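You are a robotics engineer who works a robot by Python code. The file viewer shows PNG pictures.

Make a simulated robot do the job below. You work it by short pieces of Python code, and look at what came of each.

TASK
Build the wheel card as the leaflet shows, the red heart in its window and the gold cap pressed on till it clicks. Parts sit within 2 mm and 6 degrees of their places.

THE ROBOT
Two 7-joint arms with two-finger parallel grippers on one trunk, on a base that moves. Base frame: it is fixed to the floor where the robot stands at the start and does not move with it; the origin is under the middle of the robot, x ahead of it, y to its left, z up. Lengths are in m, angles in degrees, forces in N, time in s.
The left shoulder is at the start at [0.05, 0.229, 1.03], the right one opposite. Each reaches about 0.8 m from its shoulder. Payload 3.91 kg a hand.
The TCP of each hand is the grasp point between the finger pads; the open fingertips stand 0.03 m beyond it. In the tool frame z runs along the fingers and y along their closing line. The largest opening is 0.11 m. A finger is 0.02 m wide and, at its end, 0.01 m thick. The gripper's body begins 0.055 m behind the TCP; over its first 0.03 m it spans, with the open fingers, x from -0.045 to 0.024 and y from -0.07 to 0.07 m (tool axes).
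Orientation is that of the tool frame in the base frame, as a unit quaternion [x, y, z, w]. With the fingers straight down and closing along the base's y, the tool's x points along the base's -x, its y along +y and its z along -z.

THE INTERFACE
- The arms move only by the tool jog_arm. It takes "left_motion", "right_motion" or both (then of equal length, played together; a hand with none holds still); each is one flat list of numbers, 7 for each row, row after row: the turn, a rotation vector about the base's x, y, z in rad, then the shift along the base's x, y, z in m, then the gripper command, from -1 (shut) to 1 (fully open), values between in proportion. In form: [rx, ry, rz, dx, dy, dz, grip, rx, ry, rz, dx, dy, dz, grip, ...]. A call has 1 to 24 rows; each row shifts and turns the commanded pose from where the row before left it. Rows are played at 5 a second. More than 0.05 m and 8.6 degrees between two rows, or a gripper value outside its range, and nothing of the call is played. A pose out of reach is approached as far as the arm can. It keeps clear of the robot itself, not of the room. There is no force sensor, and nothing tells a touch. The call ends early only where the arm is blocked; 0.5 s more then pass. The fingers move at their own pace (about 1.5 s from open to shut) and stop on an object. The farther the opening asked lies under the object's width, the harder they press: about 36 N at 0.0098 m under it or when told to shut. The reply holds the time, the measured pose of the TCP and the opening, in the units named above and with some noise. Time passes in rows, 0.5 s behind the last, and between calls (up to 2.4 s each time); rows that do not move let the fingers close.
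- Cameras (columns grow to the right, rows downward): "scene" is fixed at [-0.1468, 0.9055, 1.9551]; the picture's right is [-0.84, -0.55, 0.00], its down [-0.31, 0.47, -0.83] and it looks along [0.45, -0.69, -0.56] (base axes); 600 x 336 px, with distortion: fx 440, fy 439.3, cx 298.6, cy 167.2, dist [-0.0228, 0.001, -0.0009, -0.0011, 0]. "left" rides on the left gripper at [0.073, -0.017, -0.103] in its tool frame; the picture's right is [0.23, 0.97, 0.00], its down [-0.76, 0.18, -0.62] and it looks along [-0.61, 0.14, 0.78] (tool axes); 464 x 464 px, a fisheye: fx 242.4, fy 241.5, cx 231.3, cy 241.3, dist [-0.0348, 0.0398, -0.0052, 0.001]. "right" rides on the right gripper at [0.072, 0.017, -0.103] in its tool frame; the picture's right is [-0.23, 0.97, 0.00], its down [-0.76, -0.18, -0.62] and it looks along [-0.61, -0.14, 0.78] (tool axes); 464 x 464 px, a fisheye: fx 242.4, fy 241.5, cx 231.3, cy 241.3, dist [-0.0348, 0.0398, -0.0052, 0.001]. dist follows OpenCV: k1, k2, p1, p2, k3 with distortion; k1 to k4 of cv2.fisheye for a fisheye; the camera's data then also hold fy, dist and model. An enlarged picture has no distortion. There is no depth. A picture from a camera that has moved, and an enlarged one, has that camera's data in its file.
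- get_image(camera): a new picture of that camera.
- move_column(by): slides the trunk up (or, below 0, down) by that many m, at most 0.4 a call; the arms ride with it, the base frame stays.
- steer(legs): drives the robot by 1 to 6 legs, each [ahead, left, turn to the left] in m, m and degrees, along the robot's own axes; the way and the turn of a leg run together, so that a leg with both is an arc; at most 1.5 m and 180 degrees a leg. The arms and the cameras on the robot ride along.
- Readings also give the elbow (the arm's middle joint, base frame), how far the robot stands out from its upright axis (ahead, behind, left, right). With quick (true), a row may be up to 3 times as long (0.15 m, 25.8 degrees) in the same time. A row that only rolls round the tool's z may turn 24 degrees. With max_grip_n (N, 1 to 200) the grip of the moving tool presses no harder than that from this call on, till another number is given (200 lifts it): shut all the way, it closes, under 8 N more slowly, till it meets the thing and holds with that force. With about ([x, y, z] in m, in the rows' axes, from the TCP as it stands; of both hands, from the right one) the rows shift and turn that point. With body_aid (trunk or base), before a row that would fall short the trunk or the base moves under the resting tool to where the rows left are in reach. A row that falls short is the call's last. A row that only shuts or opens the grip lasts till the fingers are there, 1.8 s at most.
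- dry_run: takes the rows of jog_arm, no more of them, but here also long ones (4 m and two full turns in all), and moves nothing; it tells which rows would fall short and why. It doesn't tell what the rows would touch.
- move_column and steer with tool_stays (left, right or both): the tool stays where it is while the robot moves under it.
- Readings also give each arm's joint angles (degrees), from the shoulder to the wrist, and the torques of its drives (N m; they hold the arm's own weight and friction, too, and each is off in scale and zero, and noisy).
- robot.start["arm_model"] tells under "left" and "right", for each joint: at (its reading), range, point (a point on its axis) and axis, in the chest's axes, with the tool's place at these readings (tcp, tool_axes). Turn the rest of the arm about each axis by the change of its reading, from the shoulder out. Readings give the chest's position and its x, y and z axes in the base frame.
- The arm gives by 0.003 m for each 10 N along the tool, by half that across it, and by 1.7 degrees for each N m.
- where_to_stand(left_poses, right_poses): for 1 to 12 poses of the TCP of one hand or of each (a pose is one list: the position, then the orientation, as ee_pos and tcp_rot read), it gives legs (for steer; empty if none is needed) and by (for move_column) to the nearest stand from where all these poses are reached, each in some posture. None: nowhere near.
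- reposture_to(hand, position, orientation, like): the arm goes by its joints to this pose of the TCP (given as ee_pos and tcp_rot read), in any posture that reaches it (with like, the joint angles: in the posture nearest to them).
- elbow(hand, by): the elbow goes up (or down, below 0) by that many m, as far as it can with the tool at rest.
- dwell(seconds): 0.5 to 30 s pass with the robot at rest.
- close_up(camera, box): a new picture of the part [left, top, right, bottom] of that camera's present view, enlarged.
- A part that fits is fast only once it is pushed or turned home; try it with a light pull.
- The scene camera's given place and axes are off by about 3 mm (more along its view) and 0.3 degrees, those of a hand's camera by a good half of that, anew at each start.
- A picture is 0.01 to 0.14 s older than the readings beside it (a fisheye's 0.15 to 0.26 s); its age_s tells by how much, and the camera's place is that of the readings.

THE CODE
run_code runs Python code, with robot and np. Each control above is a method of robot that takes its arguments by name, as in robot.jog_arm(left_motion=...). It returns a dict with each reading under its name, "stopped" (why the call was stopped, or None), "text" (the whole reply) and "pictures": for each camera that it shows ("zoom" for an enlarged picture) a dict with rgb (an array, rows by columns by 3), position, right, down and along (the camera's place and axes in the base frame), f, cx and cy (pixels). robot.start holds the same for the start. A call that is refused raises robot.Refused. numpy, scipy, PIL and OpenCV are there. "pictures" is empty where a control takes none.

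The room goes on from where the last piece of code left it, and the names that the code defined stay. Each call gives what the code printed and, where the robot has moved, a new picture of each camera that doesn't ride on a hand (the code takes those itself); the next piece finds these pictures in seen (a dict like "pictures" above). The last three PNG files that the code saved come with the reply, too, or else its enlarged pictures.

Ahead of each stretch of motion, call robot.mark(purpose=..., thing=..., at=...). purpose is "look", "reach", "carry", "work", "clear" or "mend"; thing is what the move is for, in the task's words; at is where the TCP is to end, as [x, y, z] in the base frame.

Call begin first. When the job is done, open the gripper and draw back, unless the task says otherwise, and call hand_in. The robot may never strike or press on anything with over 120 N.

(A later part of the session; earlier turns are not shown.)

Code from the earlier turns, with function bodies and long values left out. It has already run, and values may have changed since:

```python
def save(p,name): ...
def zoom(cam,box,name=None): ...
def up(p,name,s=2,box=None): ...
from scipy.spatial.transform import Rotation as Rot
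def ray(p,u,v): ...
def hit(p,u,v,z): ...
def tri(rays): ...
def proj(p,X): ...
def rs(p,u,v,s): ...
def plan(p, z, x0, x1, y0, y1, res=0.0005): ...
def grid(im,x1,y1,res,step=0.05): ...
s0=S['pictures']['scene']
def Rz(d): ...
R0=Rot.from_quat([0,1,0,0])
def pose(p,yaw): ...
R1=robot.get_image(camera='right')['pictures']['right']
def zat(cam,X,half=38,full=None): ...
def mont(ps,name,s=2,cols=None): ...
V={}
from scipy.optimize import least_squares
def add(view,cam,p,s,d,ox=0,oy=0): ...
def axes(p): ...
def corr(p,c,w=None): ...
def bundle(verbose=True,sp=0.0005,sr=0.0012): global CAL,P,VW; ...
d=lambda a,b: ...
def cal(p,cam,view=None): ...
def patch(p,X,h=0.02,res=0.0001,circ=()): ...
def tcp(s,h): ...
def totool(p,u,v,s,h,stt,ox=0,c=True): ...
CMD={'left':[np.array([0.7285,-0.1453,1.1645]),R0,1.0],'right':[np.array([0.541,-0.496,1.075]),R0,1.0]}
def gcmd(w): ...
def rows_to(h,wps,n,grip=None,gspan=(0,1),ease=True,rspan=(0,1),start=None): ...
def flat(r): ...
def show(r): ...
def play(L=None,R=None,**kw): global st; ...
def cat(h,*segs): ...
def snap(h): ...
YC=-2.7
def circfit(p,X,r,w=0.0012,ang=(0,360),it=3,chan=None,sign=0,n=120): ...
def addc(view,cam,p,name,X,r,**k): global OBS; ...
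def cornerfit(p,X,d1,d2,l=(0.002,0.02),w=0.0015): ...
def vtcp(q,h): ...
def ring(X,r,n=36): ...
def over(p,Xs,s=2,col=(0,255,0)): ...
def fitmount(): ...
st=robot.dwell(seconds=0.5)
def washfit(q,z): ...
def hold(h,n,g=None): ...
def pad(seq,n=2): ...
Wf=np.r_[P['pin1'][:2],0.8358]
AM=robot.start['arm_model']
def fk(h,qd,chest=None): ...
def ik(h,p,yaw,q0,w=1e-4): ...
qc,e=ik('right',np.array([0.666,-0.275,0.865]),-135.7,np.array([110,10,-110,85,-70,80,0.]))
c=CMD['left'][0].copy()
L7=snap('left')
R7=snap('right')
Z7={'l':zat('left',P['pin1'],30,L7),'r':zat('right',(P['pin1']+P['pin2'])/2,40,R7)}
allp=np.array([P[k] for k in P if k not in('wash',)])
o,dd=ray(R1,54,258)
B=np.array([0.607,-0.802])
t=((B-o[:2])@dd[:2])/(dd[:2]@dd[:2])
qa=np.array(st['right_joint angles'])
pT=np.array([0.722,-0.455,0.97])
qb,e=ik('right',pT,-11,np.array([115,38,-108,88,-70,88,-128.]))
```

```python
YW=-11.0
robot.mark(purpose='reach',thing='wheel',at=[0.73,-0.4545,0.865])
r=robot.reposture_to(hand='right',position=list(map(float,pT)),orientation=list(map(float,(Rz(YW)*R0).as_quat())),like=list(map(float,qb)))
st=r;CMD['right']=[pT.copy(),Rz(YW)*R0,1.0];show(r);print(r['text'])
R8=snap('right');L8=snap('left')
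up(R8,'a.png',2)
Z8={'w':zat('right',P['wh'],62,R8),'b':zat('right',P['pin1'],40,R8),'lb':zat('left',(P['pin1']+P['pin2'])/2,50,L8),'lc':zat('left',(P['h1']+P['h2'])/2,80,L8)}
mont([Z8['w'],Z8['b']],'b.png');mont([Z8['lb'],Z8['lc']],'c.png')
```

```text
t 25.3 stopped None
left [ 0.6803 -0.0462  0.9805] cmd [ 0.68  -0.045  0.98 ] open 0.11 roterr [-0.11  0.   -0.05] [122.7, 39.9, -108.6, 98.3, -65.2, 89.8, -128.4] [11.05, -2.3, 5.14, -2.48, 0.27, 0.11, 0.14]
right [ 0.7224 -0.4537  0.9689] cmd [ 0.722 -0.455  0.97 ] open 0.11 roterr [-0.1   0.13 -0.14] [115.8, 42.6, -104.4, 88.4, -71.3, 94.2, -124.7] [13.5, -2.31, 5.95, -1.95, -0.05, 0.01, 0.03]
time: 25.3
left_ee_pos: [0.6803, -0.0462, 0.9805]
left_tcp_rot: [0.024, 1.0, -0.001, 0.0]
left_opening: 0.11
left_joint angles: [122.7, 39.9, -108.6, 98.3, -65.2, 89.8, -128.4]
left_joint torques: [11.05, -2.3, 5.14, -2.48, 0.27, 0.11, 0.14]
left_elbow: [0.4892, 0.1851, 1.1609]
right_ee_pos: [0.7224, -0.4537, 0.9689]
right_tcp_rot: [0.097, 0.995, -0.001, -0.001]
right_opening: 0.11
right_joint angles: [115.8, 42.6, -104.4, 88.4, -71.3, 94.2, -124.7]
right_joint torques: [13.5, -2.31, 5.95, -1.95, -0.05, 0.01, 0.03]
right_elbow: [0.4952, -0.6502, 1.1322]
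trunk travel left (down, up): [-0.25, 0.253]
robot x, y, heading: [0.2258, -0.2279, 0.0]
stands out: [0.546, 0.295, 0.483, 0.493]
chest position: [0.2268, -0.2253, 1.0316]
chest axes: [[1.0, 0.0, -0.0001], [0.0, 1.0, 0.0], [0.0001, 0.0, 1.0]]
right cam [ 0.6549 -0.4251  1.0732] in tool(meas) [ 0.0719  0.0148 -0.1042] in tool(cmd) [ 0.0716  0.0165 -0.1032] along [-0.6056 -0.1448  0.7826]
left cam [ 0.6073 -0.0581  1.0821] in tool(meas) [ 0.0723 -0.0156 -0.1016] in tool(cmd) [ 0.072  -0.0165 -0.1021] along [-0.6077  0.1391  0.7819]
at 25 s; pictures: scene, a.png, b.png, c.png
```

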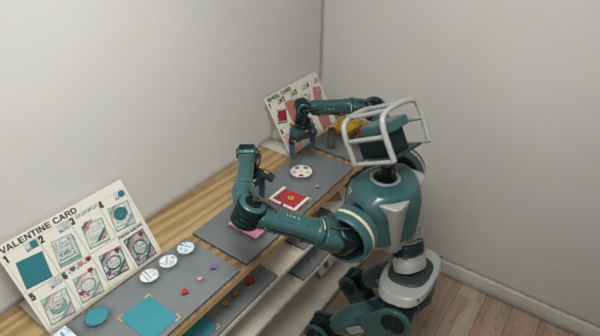

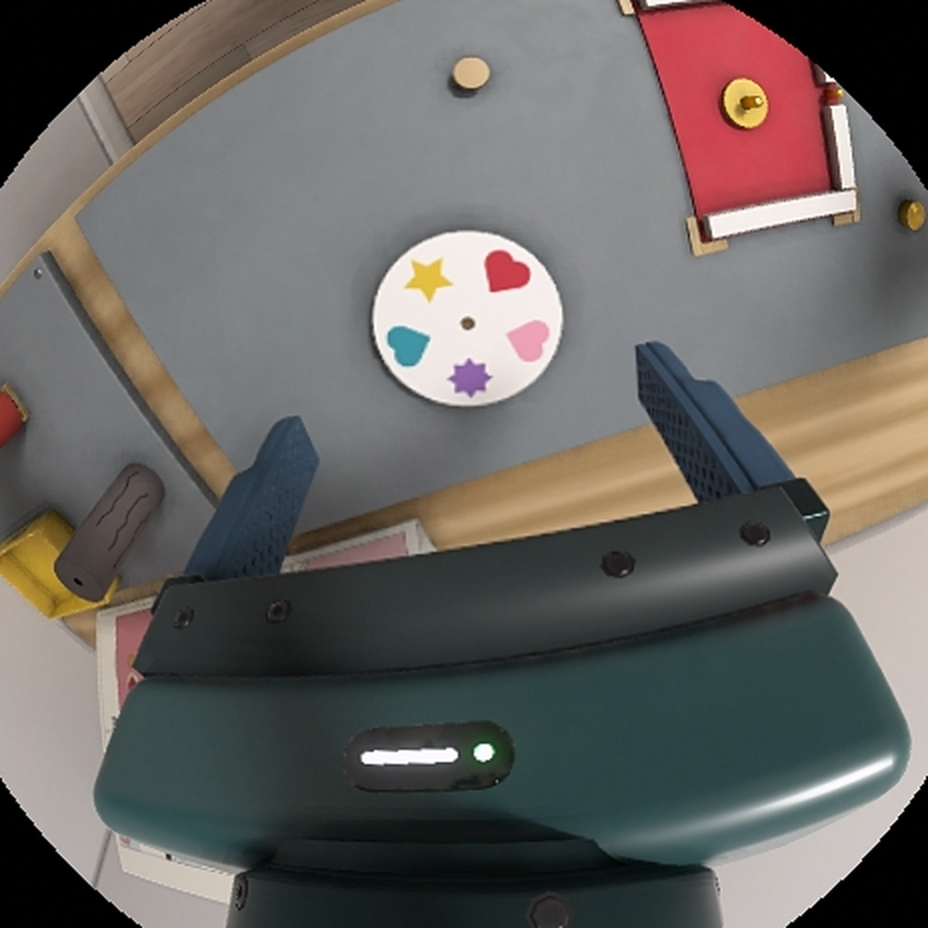

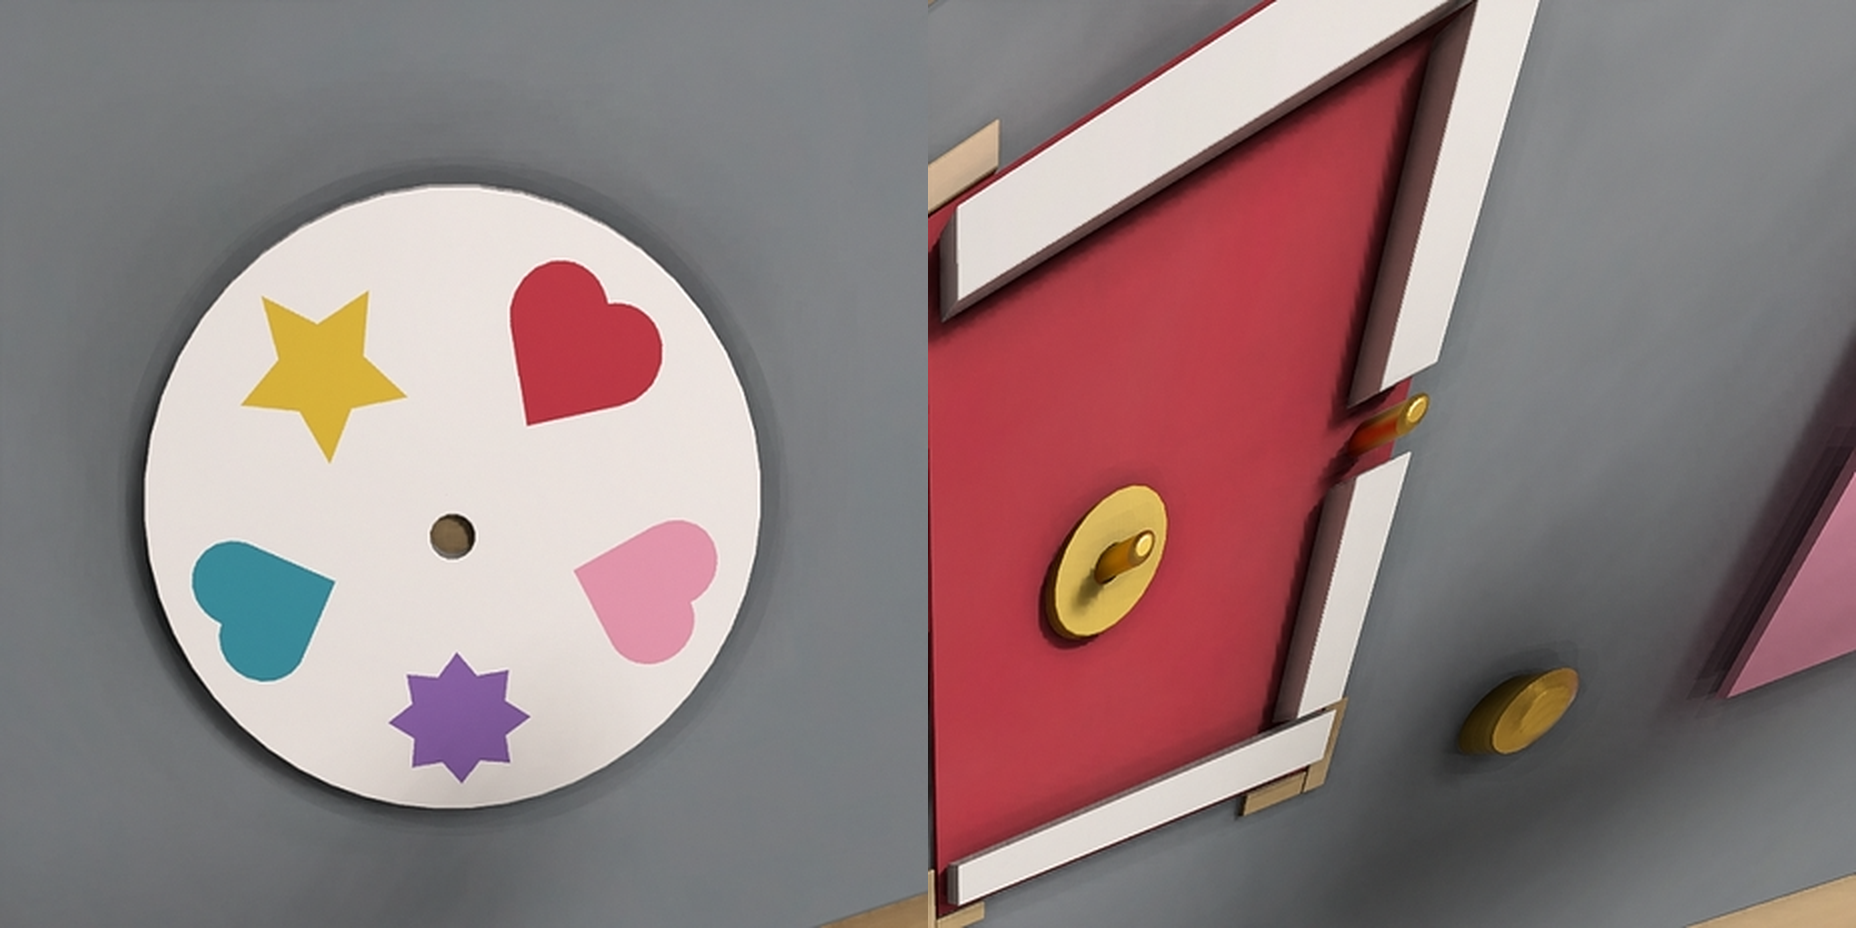

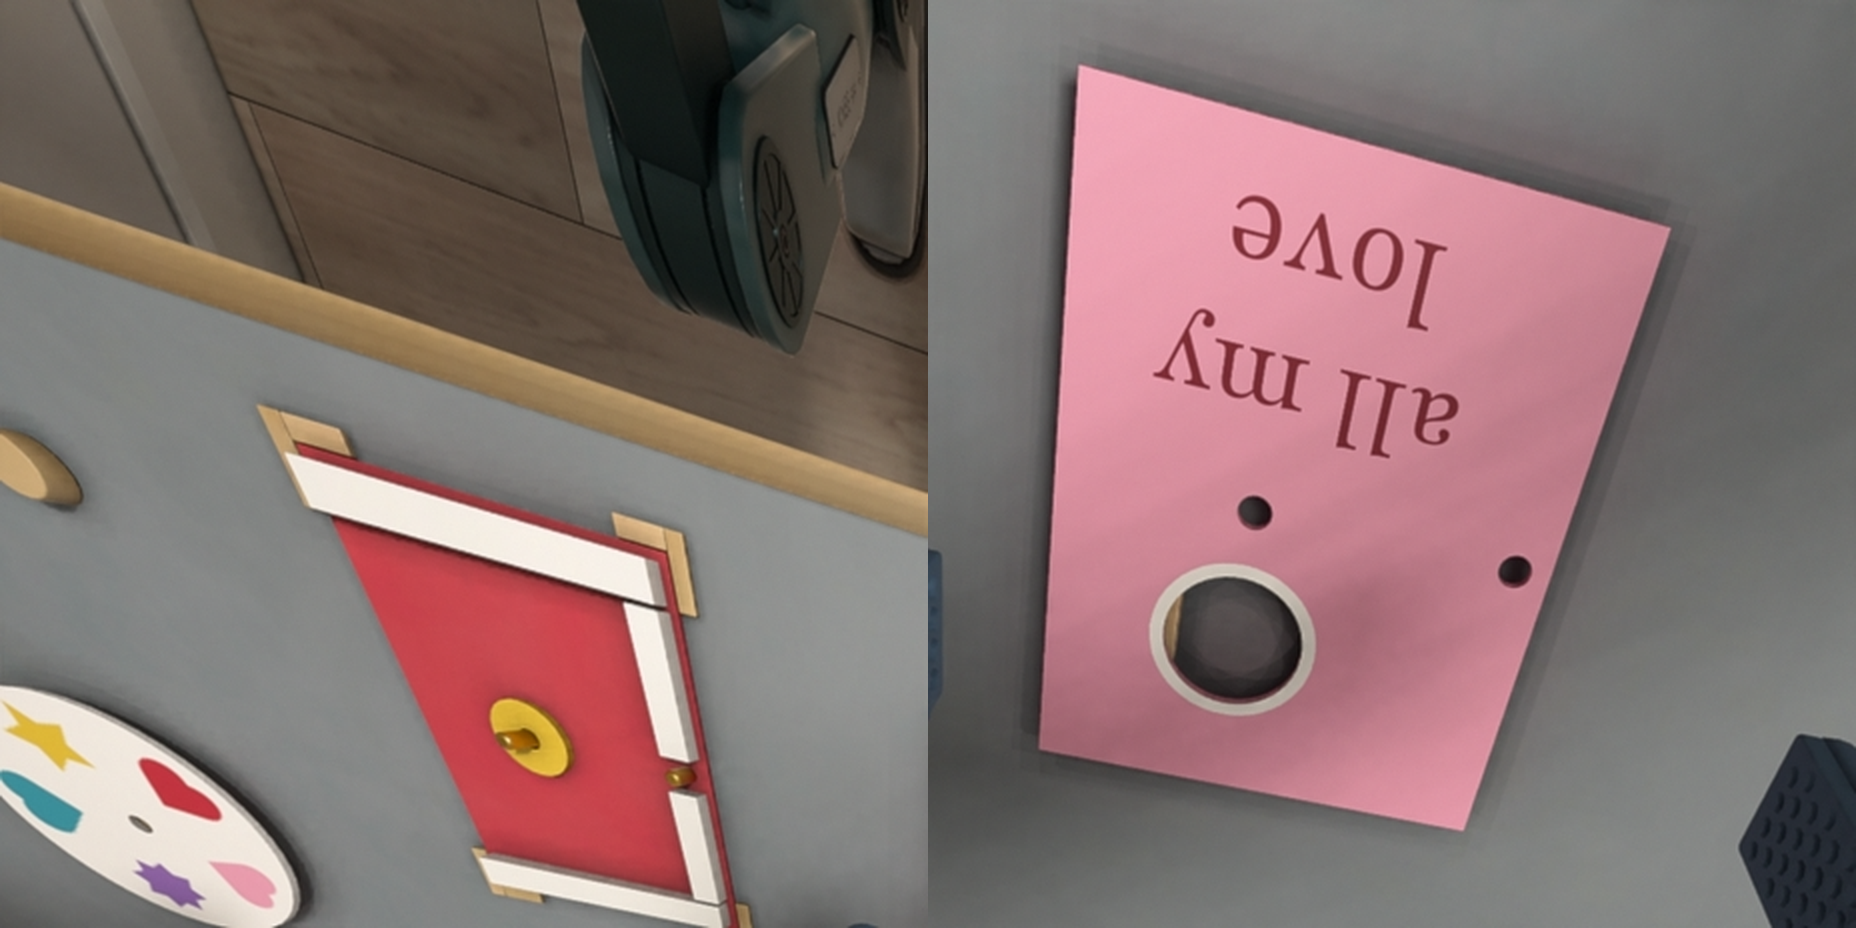

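```python
add('R8','right',Z8['w'],2,dict(wh=(452.5,536),wred=(528,425),wteal=(335,582),wpink=(574,571),sa=(261,296),sb=(240,405),sc=(407,396)))
add('R8','right',Z8['b'],2,dict(pin1=(1144,545),pin2=(1416,408),n1=(957,207),n4=(957,302),a4=(1380,392),a3=(1438,361),b1=(1352,477),b2=(1410,451),f1=(958,866),f2=(959,905),f4=(1335,709),f3=(1322,756),vFR=(1729,697)),928)
add('L8','left',Z8['lc'],2,dict(vNR=(1080,65),vNL=(1671,228),vFL=(1464,830),vFR=(1039,749),h1=(1255,512.5),h2=(1515,571.5)),928)
add('L8','left',Z8['lb'],2,dict(jNR=(257,404),n1=(285,451),n4=(309,506),n2=(644,560),a1=(623,602),a4=(660,754),a3=(688,762),b1=(669,792),b2=(696,799),f1=(478,855),f2=(490,883),wh=(140,824),wred=(164,803),wteal=(83,813),wpink=(210,862),sc=(93,767)))
bundle(sp=0.0005,sr=0.002);fitmount()
for k in ['h1','h2','cap','pin1','pin2','n1','cNL','jNL','wh']: print(k,P[k])
ang=lambda v:np.degrees(np.arctan2(v[1],v[0]))
cardyaw=np.mean([ang(P['pin2']-P['pin1'])-90,ang(P['f2']-P['n1']),ang(P['f3']-P['n2']),ang(P['n2']-P['n1'])-90,ang(P['f3']-P['f2'])-90]);print('card',cardyaw,ang(P['pin2']-P['pin1'])-90)
heart=np.mean([ang(P['wred']-P['wh']),ang(P['wpink']-P['wh'])+72,ang(P['wteal']-P['wh'])+216]);print('heart',ang(P['wred']-P['wh']),heart)
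print('cover yaw',ang(P['h2']-P['h1'])-90,ang(P['vFL']-P['vNL']),ang(P['vFR']-P['vNR']),d('vNR','vNL'),d('vFR','vFL'))
Rc=Rz(cardyaw)
for k in ['a1','a4','b1','b4','n3','n4','f1','f4','cNL','cNR','pin2']: print(k,Rc.inv().apply(P[k]-P['pin1'])*1000)
q=cal(Z8['w'],'right','R8');pv,Rv=vtcp(q,'right');print('vtcp',pv,np.degrees((Rv*CMD['right'][1].inv()).as_rotvec()))
print(circfit(q,P['wh'],.048,ang=(-100,80),chan=[-1,-1,-1]))
# wheel thickness from the R1 view
q1=cal(V['R1','wheel'],'right','R1');a=hit(q1,(1470-928)/2,58/2-.25,P['wh'][2]);o,dd=ray(q1,(1463-928)/2,45/2-.25);print(a,o+dd*(a[0]-o[0])/dd[0])
```

```text
cost 104.28189016603407 514
left [ 0.0639 -0.7705  0.8114] [0.1068 0.0619 0.138 ]
right [-0.4619  0.9595 -0.7891] [0.2426 0.0017 0.0976]
scene [-0.3183  1.092  -2.4555] [ 0.0092 -0.0753  0.0552]
L0 [-0.0348 -0.3322 -0.1316] [ 0.0176  0.1368 -0.0229]
L1 [-0.0439 -0.0712  0.7895] [-0.0708 -0.083   0.0206]
L2 [ 0.1202  0.2079 -0.3206] [0.1936 0.0369 0.0709]
L4 [-0.1942  0.4362 -0.1976] [0.0323 0.1731 0.0307]
L5 [ 0.3721  0.177  -0.5657] [ 0.0003 -0.0802 -0.0798]
L8 [-0.1688 -0.4492  0.5564] [-0.0323 -0.0216 -0.0554]
R1 [ 0.2819 -0.0515  0.0075] [-0.0446 -0.0397 -0.1021]
R8 [-0.2634  0.0159  0.1791] [0.4501 0.1278 0.0382]
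bad [('R1', 'a1', array([ 1.2, -0.1])), ('R1', 'cNR', array([0.3, 1.7])), ('L0', 'pin2', array([-1.3,  1.5])), ('L1', 'cap', array([-1.8, -0.2])), ('R1', 'n4', array([-1.8, -0.2])), ('R8', 'pin1', array([-0.1,  1.3])), ('R8', 'pin2', array([0.5, 1.3])), ('R8', 'b1', array([ 2.5, -0.4])), ('L8', 'n2', array([-0.3, -1.2])), ('L8', 'wpink', array([-1.2, -0.5]))]
left [ 0.0735 -0.0176 -0.1022] [0.1369 0.0341 0.1213] [0.0097 0.0555] [ 0.1 -0.6 -0.   0.6 -0.5  0.4  0.4 -0.5]
right [ 0.0726  0.0155 -0.104 ] [ 0.2306 -0.052   0.1476] [0.0095 0.0552] [ 0.5  0.6 -0.7 -0.8 -0.2 -0.8  0.3  1.1]
h1 [ 0.6995 -0.0682  0.8399]
h2 [ 0.7023 -0.0102  0.8399]
cap [ 0.7493 -0.1615  0.8394]
pin1 [ 0.6661 -0.2753  0.8477]
pin2 [ 0.6688 -0.2174  0.8439]
n1 [ 0.5971 -0.3111  0.8393]
cNL [ 0.5991 -0.2062  0.8313]
jNL [ 0.593  -0.1993  0.8312]
wh [ 0.7301 -0.4553  0.8401]
card -2.7459038426915527 -2.6674178581206434
heart 121.79225014879657 122.04026420096176
cover yaw -2.7850156949392613 -2.7353327445059805 -2.784171038269147 108.08 108.2
a1 [-53.6291  52.5967  -8.3828]
a4 [-6.699  52.7645 -8.3895]
b1 [ 6.5257 52.5994 -8.4434]
b4 [53.0524 52.4674 -8.4065]
n3 [-55.2508  63.0234  -8.4495]
n4 [-55.3191 -39.0683  -8.287 ]
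f1 [ 55.0778 -39.2266  -8.4082]
f4 [55.1157 62.4522 -8.4289]
cNL [-70.2564  65.8575 -16.3797]
cNR [-70.1283 -42.1292 -16.353 ]
pin2 [-0.0794 57.9617 -3.7663]
vtcp [ 0.7224 -0.454   0.9701] [ 0.4744  0.2648 -0.1372]
(array([ 0.7301, -0.4554,  0.8401]), np.float64(0.0481335236317421), np.float64(0.039829255953666154))
[ 0.6832 -0.4446  0.8401] [ 0.6832 -0.4449  0.8371]
at 25 s; pictures: none, as the robot has not moved
```

```python
off=CMD['right'][0]-pv
tgt=np.r_[P['wh'][:2],0.882]+off
robot.mark(purpose='reach',thing='wheel',at=[float(tgt[0]),float(tgt[1]),0.865])
play(R=pad(rows_to('right',([[tgt[0],tgt[1],0.93],tgt],YW),6),2))
R9=snap('right')
z=zat('right',P['wh'],105,R9);q=cal(z,'right')
Xc,rr,e=circfit(q,P['wh'],.048,ang=(-70,50),chan=[-1,-1,-1],w=0.003);print(Xc,rr,e)
pv,Rv=vtcp(q,'right');print('vtcp',pv,'wheel in tool',Rv.inv().apply(Xc-pv))
mont([over(q,[ring(P['wh'],.048),ring(P['wh'],.0036),np.array([P[k] for k in('wred','wteal','wpink','sa','sb','sc')])],3)],'a.png',1)
```

```text
t 27.0 stopped None
left [ 0.6803 -0.0462  0.9807] cmd [ 0.68  -0.045  0.98 ] open 0.11 roterr [-0.11  0.   -0.05] [122.7, 39.9, -108.6, 98.3, -65.1, 89.8, -128.4] [11.34, -3.08, 5.02, -2.41, 0.25, 0.08, 0.18]
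right [ 0.7311 -0.4559  0.8824] cmd [ 0.7296 -0.4563  0.8819] open 0.11 roterr [-0.1   0.13 -0.14] [107.8, 43.3, -108.4, 90.8, -77.1, 84.1, -124.0] [13.88, -2.08, 6.08, -1.58, 0.06, 0.02, -0.02]
right cam [ 0.6625 -0.4256  0.9841] in tool(meas) [ 0.0733  0.0163 -0.1016] in tool(cmd) [ 0.0718  0.0173 -0.1022] along [-0.6051 -0.144   0.7829]
[ 0.7287 -0.4545  0.8401] 0.048085513980169185 0.039434023179043404
vtcp [ 0.7305 -0.4553  0.8811] wheel in tool [0.0018 0.0005 0.041 ]
at 27 s; pictures: scene, a.png
```

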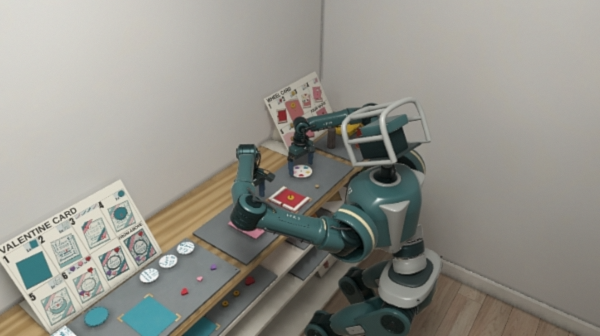

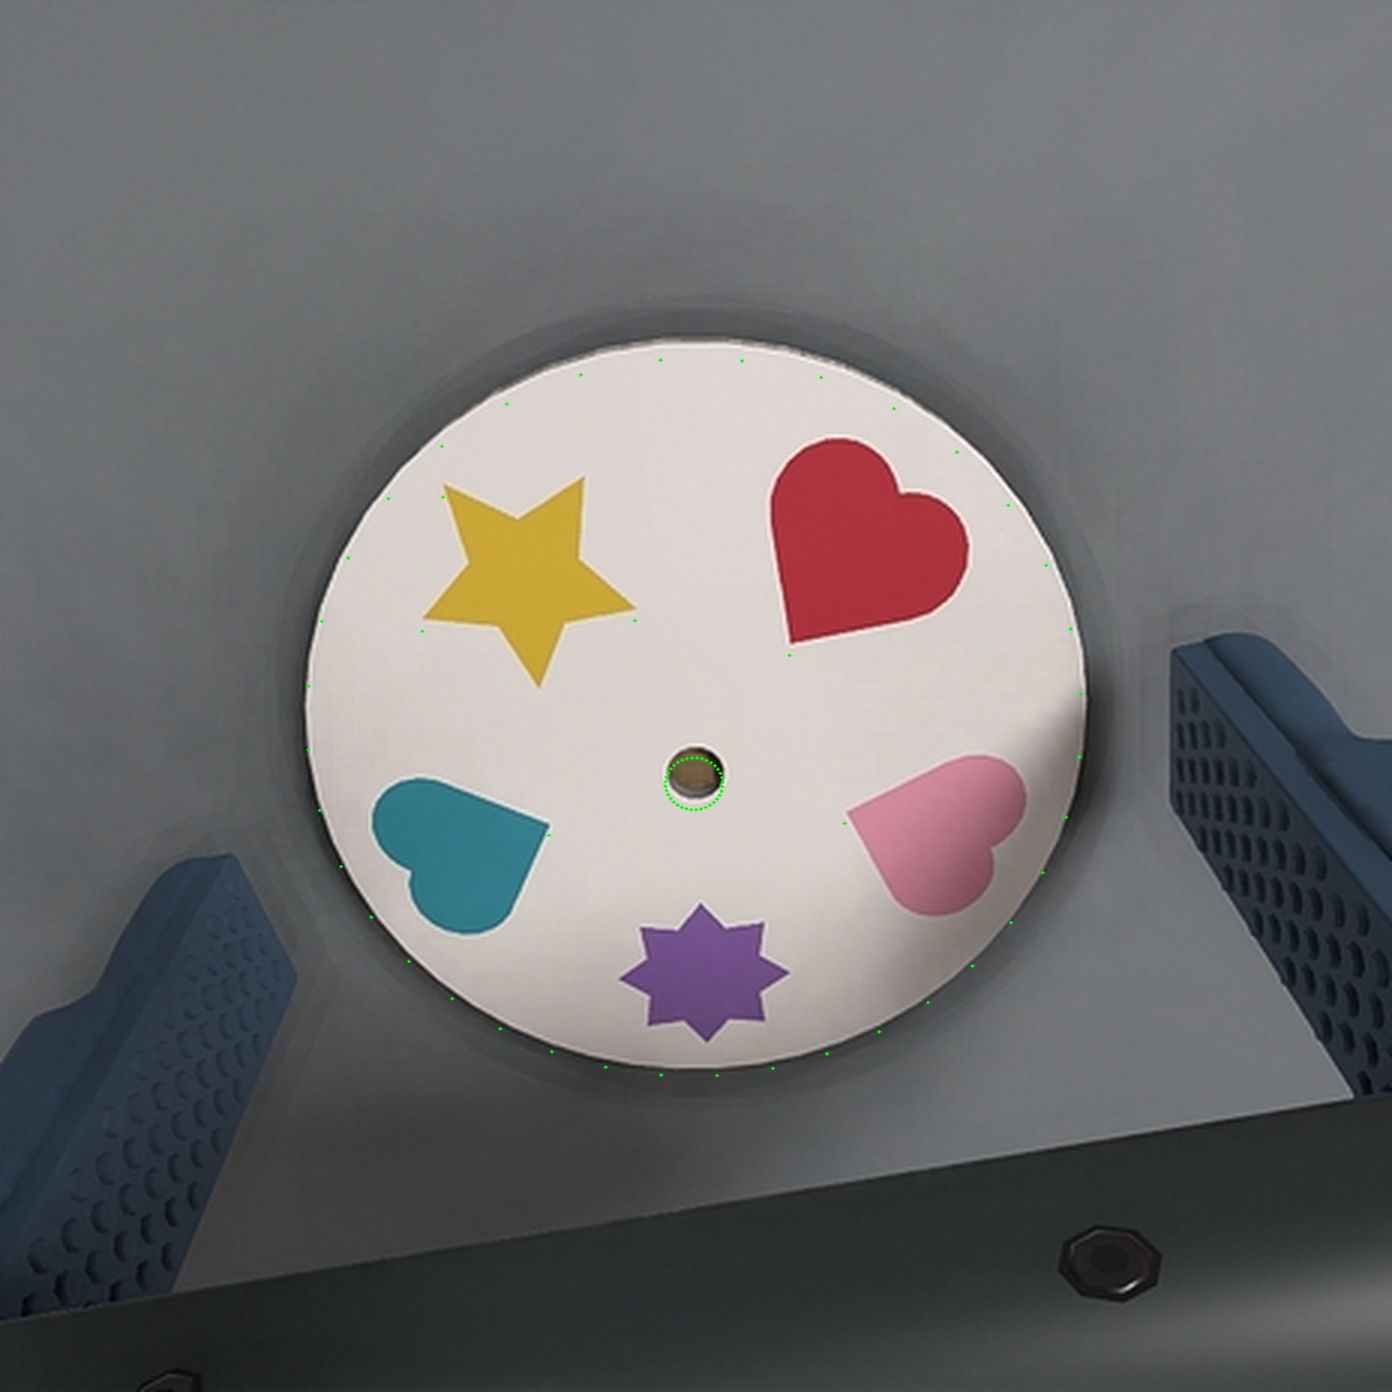

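```python
tgt=CMD['right'][0]+np.r_[(Xc-pv)[:2]*0.8,-0.016]
play(R=pad(rows_to('right',([tgt],YW),4),1))
play(R=hold('right',1,-1.0),max_grip_n=18)
R10=snap('right')
z=zat('right',P['wh'],110,R10);q=cal(z,'right')
Xc,rr,e=circfit(q,P['wh'],.048,ang=(-60,40),chan=[-1,-1,-1],w=0.003);print(Xc,rr,e)
pv,Rv=vtcp(q,'right');print('vtcp',pv,'wheel in tool',Rv.inv().apply(Xc-pv))
Z10=z
mont([over(q,[ring(Xc,.048),ring(Xc,.0036)],3)],'a.png',1)
```

```text
t 28.1 stopped None
left [ 0.6803 -0.0462  0.9807] cmd [ 0.68  -0.045  0.98 ] open 0.11 roterr [-0.11  0.   -0.05] [122.7, 39.9, -108.6, 98.3, -65.1, 89.8, -128.4] [11.41, -2.95, 5.12, -2.22, 0.22, 0.07, 0.18]
right [ 0.7273 -0.4544  0.8657] cmd [ 0.7282 -0.4556  0.8659] open 0.11 roterr [-0.1   0.13 -0.14] [106.3, 43.5, -108.9, 91.6, -78.3, 82.4, -123.5] [13.52, -1.47, 5.99, -1.13, -0.05, -0.07, 0.03]
t 29.3 stopped None
left [ 0.6802 -0.0462  0.9807] cmd [ 0.68  -0.045  0.98 ] open 0.11 roterr [-0.11  0.   -0.05] [122.7, 39.9, -108.6, 98.3, -65.1, 89.8, -128.4] [11.37, -2.9, 5.05, -2.28, 0.22, 0.08, 0.16]
right [ 0.7273 -0.4544  0.8657] cmd [ 0.7282 -0.4556  0.8659] open 0.095 roterr [-0.1   0.13 -0.14] [106.3, 43.5, -108.8, 91.6, -78.3, 82.4, -123.5] [13.72, -1.55, 6.03, -1.37, 0.02, -0.03, -0.01]
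right cam [ 0.6611 -0.4253  0.9685] in tool(meas) [ 0.0708  0.0155 -0.1027] in tool(cmd) [ 0.0717  0.0169 -0.1026] along [-0.6054 -0.1422  0.7831]
[ 0.7288 -0.455   0.8401] 0.048064129577474454 0.051442872156536736
vtcp [ 0.7291 -0.4548  0.8655] wheel in tool [ 0.0002 -0.0003  0.0254]
at 29 s; pictures: scene, a.png
```

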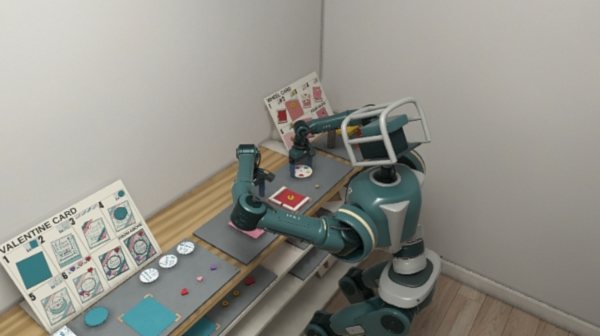

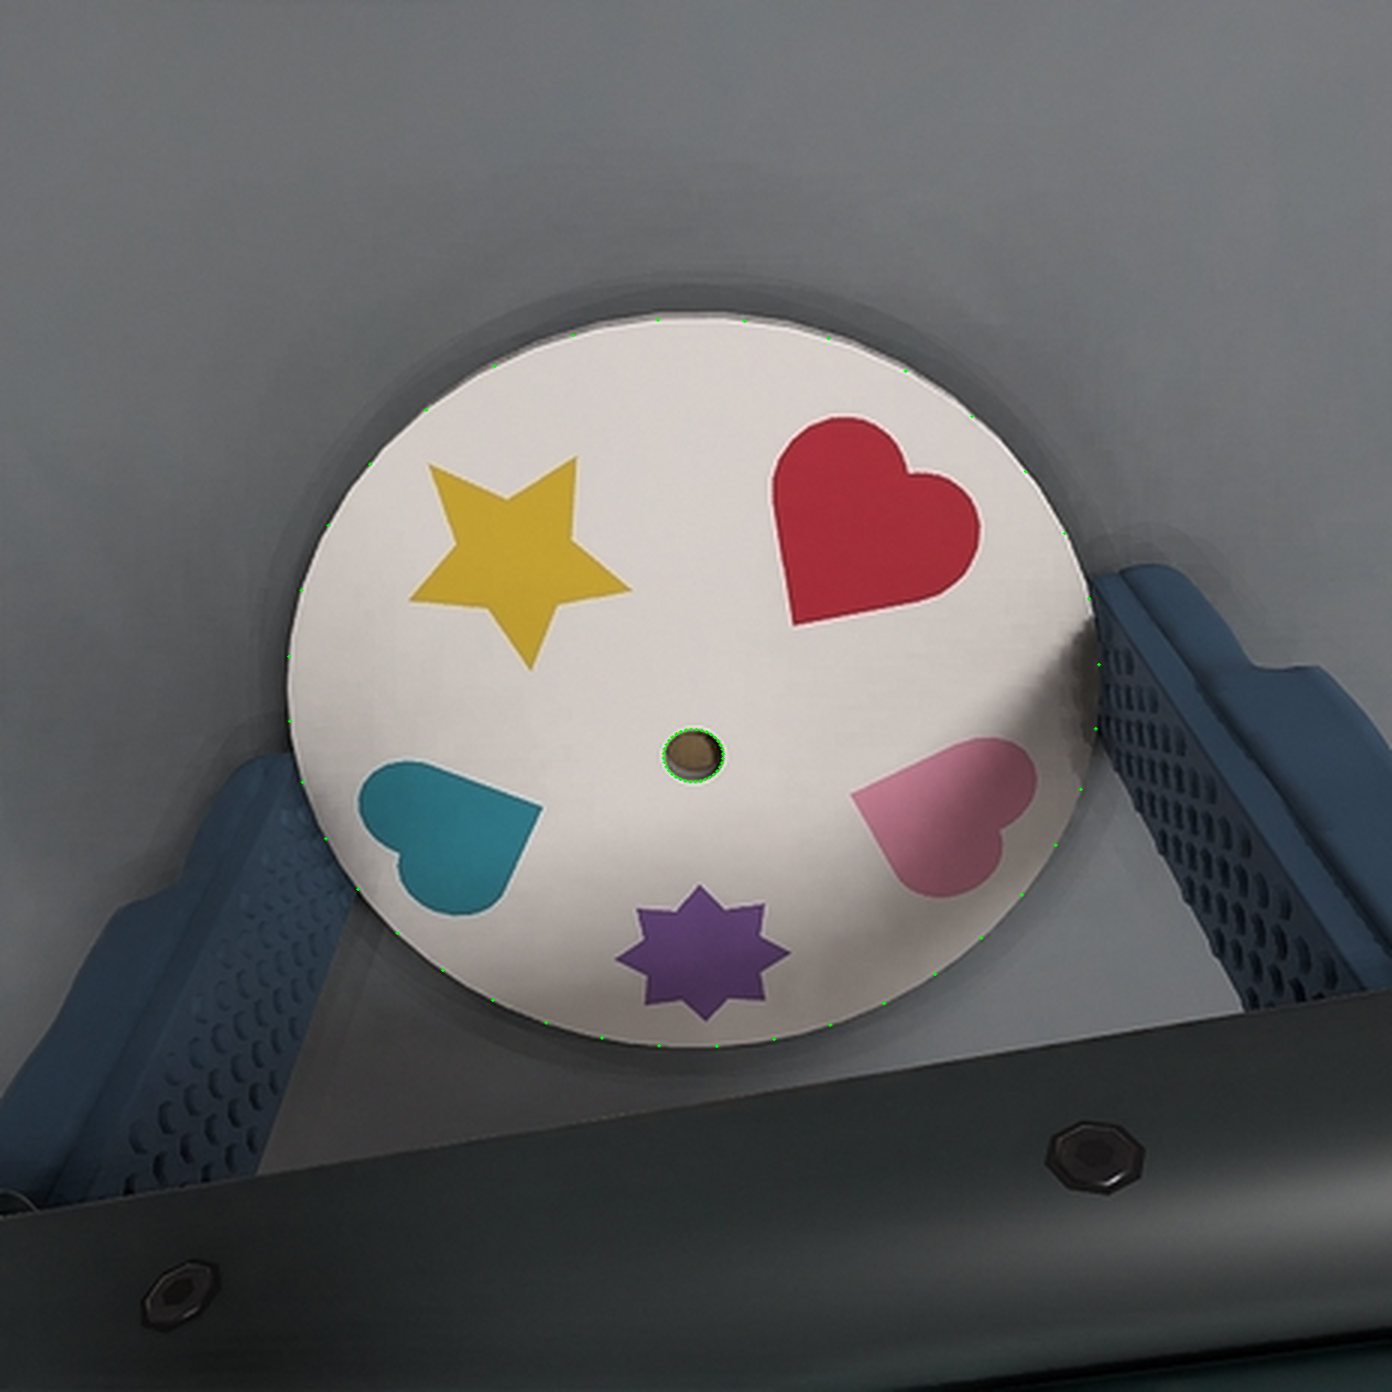

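```python
wr=hit(q,794/3-.33,626/3-.33,Xc[2]);wp=hit(q,850/3-.33,795/3-.33,Xc[2]);wt=hit(q,543/3-.33,807/3-.33,Xc[2])
hd=np.mean([ang(wr-Xc),ang(wp-Xc)+72,ang(wt-Xc)+216]);print('heart',hd)
YP=YW+(cardyaw-hd);print(YP)
Wtool=Rv.inv().apply(Xc-pv)
c=CMD['right'][0].copy()
tgt=np.r_[P['pin1'][:2],0.885]+[-0.0005,0,0]
seq=pad(rows_to('right',([c+[0,0,0.07],[0.70,-0.37,0.945],[tgt[0],tgt[1],0.945],tgt],YP),22,rspan=(0.08,0.9)),2)
print(np.degrees(np.abs(seq[0][:,2]).max()))
dr=robot.dry_run(right_motion=flat(seq[0]))['text'];print(dr)
assert 'every row' in dr
robot.mark(purpose='carry',thing='wheel',at=[float(tgt[0]),float(tgt[1]),0.864])
play(R=seq)
R11=snap('right');L11=snap('left')
up(R11,'a.png',2);up(L11,'b.png',2)
```

```text
heart 122.00957339958792
-135.75547724227948
9.144452345918507
every row is in reach
Traceback (most recent call last):
  File "code39", line 13, in <module>
    play(R=seq)
    ~~~~^^^^^^^
  File "code13", line 37, in play
    r=robot.jog_arm(**a,**kw)
Refused: row 9 steps farther than a row can; nothing moved
at 29 s; pictures: scene
```

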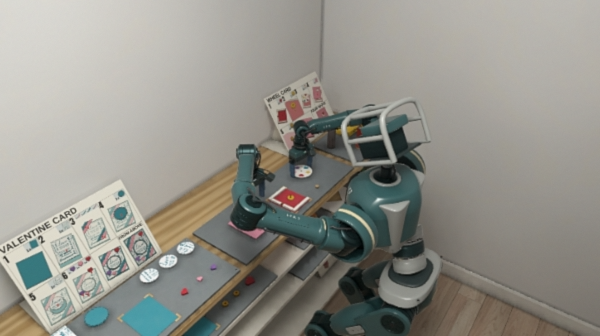

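```python
seq=pad(rows_to('right',([c+[0,0,0.07],[0.70,-0.37,0.945],[tgt[0],tgt[1],0.945],tgt],YP),22,rspan=(0.04,0.95)),2)
print(np.degrees(np.abs(seq[0][:,2]).max()))
play(R=seq)
R11=snap('right');L11=snap('left')
up(R11,'a.png',2);up(L11,'b.png',2)
```

```text
8.240055960058433
t 34.2 stopped None
left [ 0.6802 -0.0462  0.9808] cmd [ 0.68  -0.045  0.98 ] open 0.11 roterr [-0.11  0.   -0.05] [122.9, 39.8, -108.5, 98.1, -65.0, 90.0, -128.5] [11.06, -2.82, 4.96, -2.31, 0.23, 0.08, 0.17]
right [ 0.6661 -0.2753  0.8845] cmd [ 0.6656 -0.2753  0.885 ] open 0.095 roterr [-0.11 -0.04  0.06] [118.5, 18.3, -117.4, 97.7, -64.2, 70.9, 24.1] [13.58, 0.26, 5.35, -2.52, -0.02, -0.04, -0.03]
right cam [ 0.7297 -0.237   0.9879] in tool(meas) [ 0.0722  0.0172 -0.1034] in tool(cmd) [ 0.0727  0.0173 -0.1029] along [-0.6097 -0.1383  0.7805]
left cam [ 0.6072 -0.058   1.0823] in tool(meas) [ 0.0723 -0.0155 -0.1015] in tool(cmd) [ 0.0721 -0.0164 -0.1023] along [-0.608   0.139   0.7816]
at 34 s; pictures: scene, a.png, b.png
```

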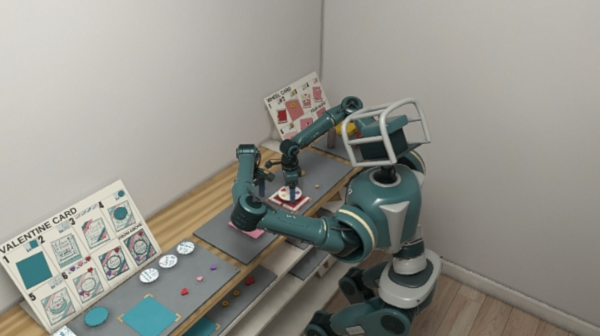

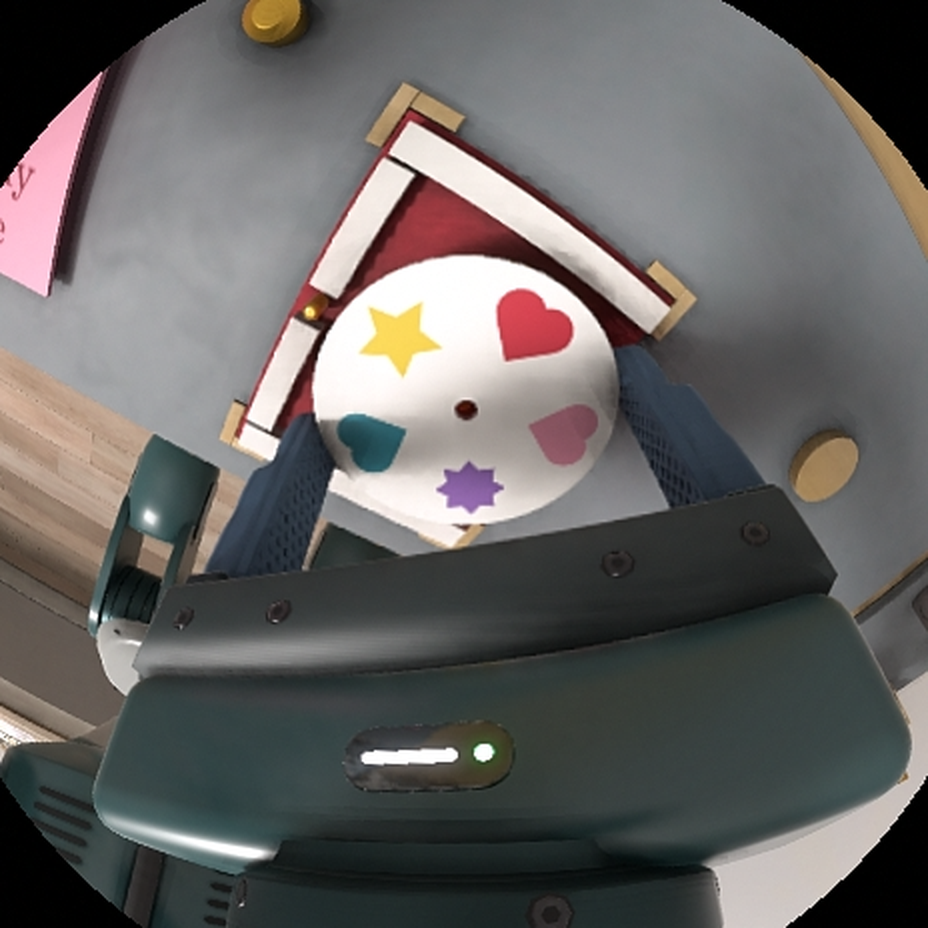

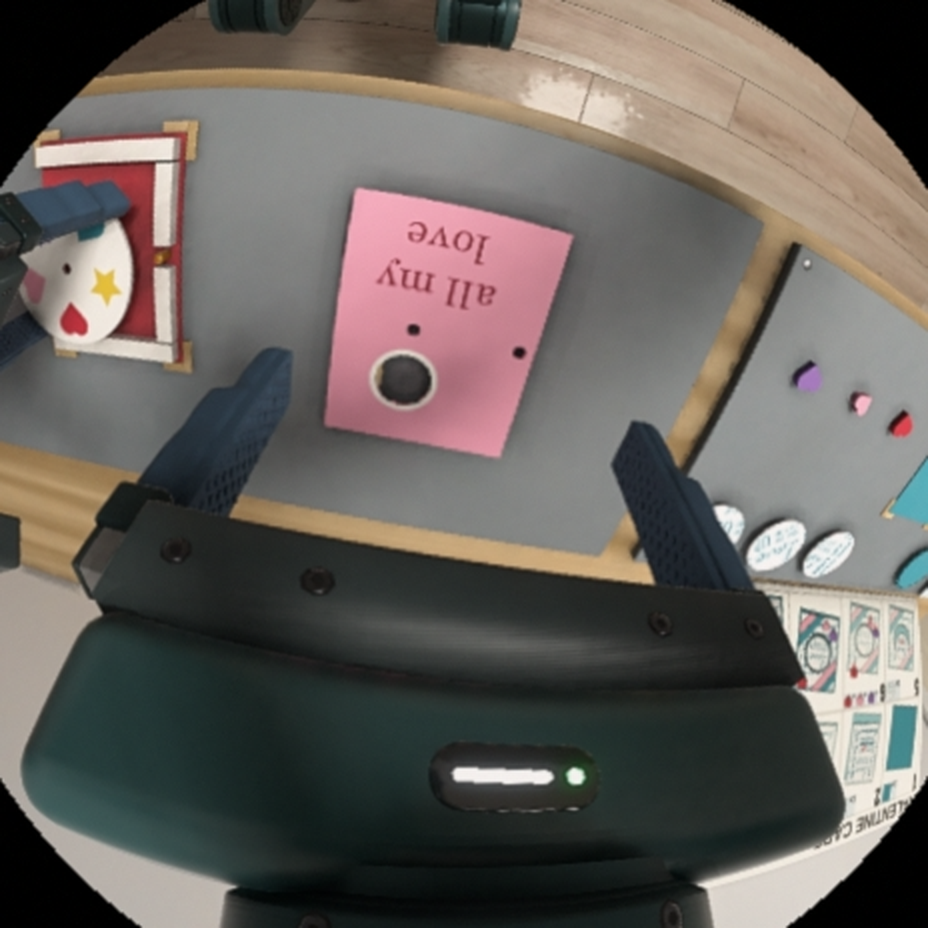

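```python
pv,Rv=vtcp(cal(R11,'right'),'right');H=pv+Rv.apply(Wtool);print(pv,H)
Z={}
Z['h']=zat('right',H,48,R11);Z['pin2']=zat('right',P['pin2'],30,R11);Z['fl']=zat('right',P['f4'],28,R11);Z['fr']=zat('right',P['f1'],28,R11)
Z['nl']=zat('right',P['n3'],25,R11);Z['l']=zat('left',(H+P['pin2'])/2,32,L11)
Z11=Z
mont([Z['h'],Z['pin2']],'a.png');mont([Z['fl'],Z['fr']],'b.png');mont([Z['nl'],Z['l']],'c.png')
```

```text
[ 0.6666 -0.2768  0.8852] [ 0.6666 -0.2766  0.8598]
at 34 s; pictures: a.png, b.png, c.png
```

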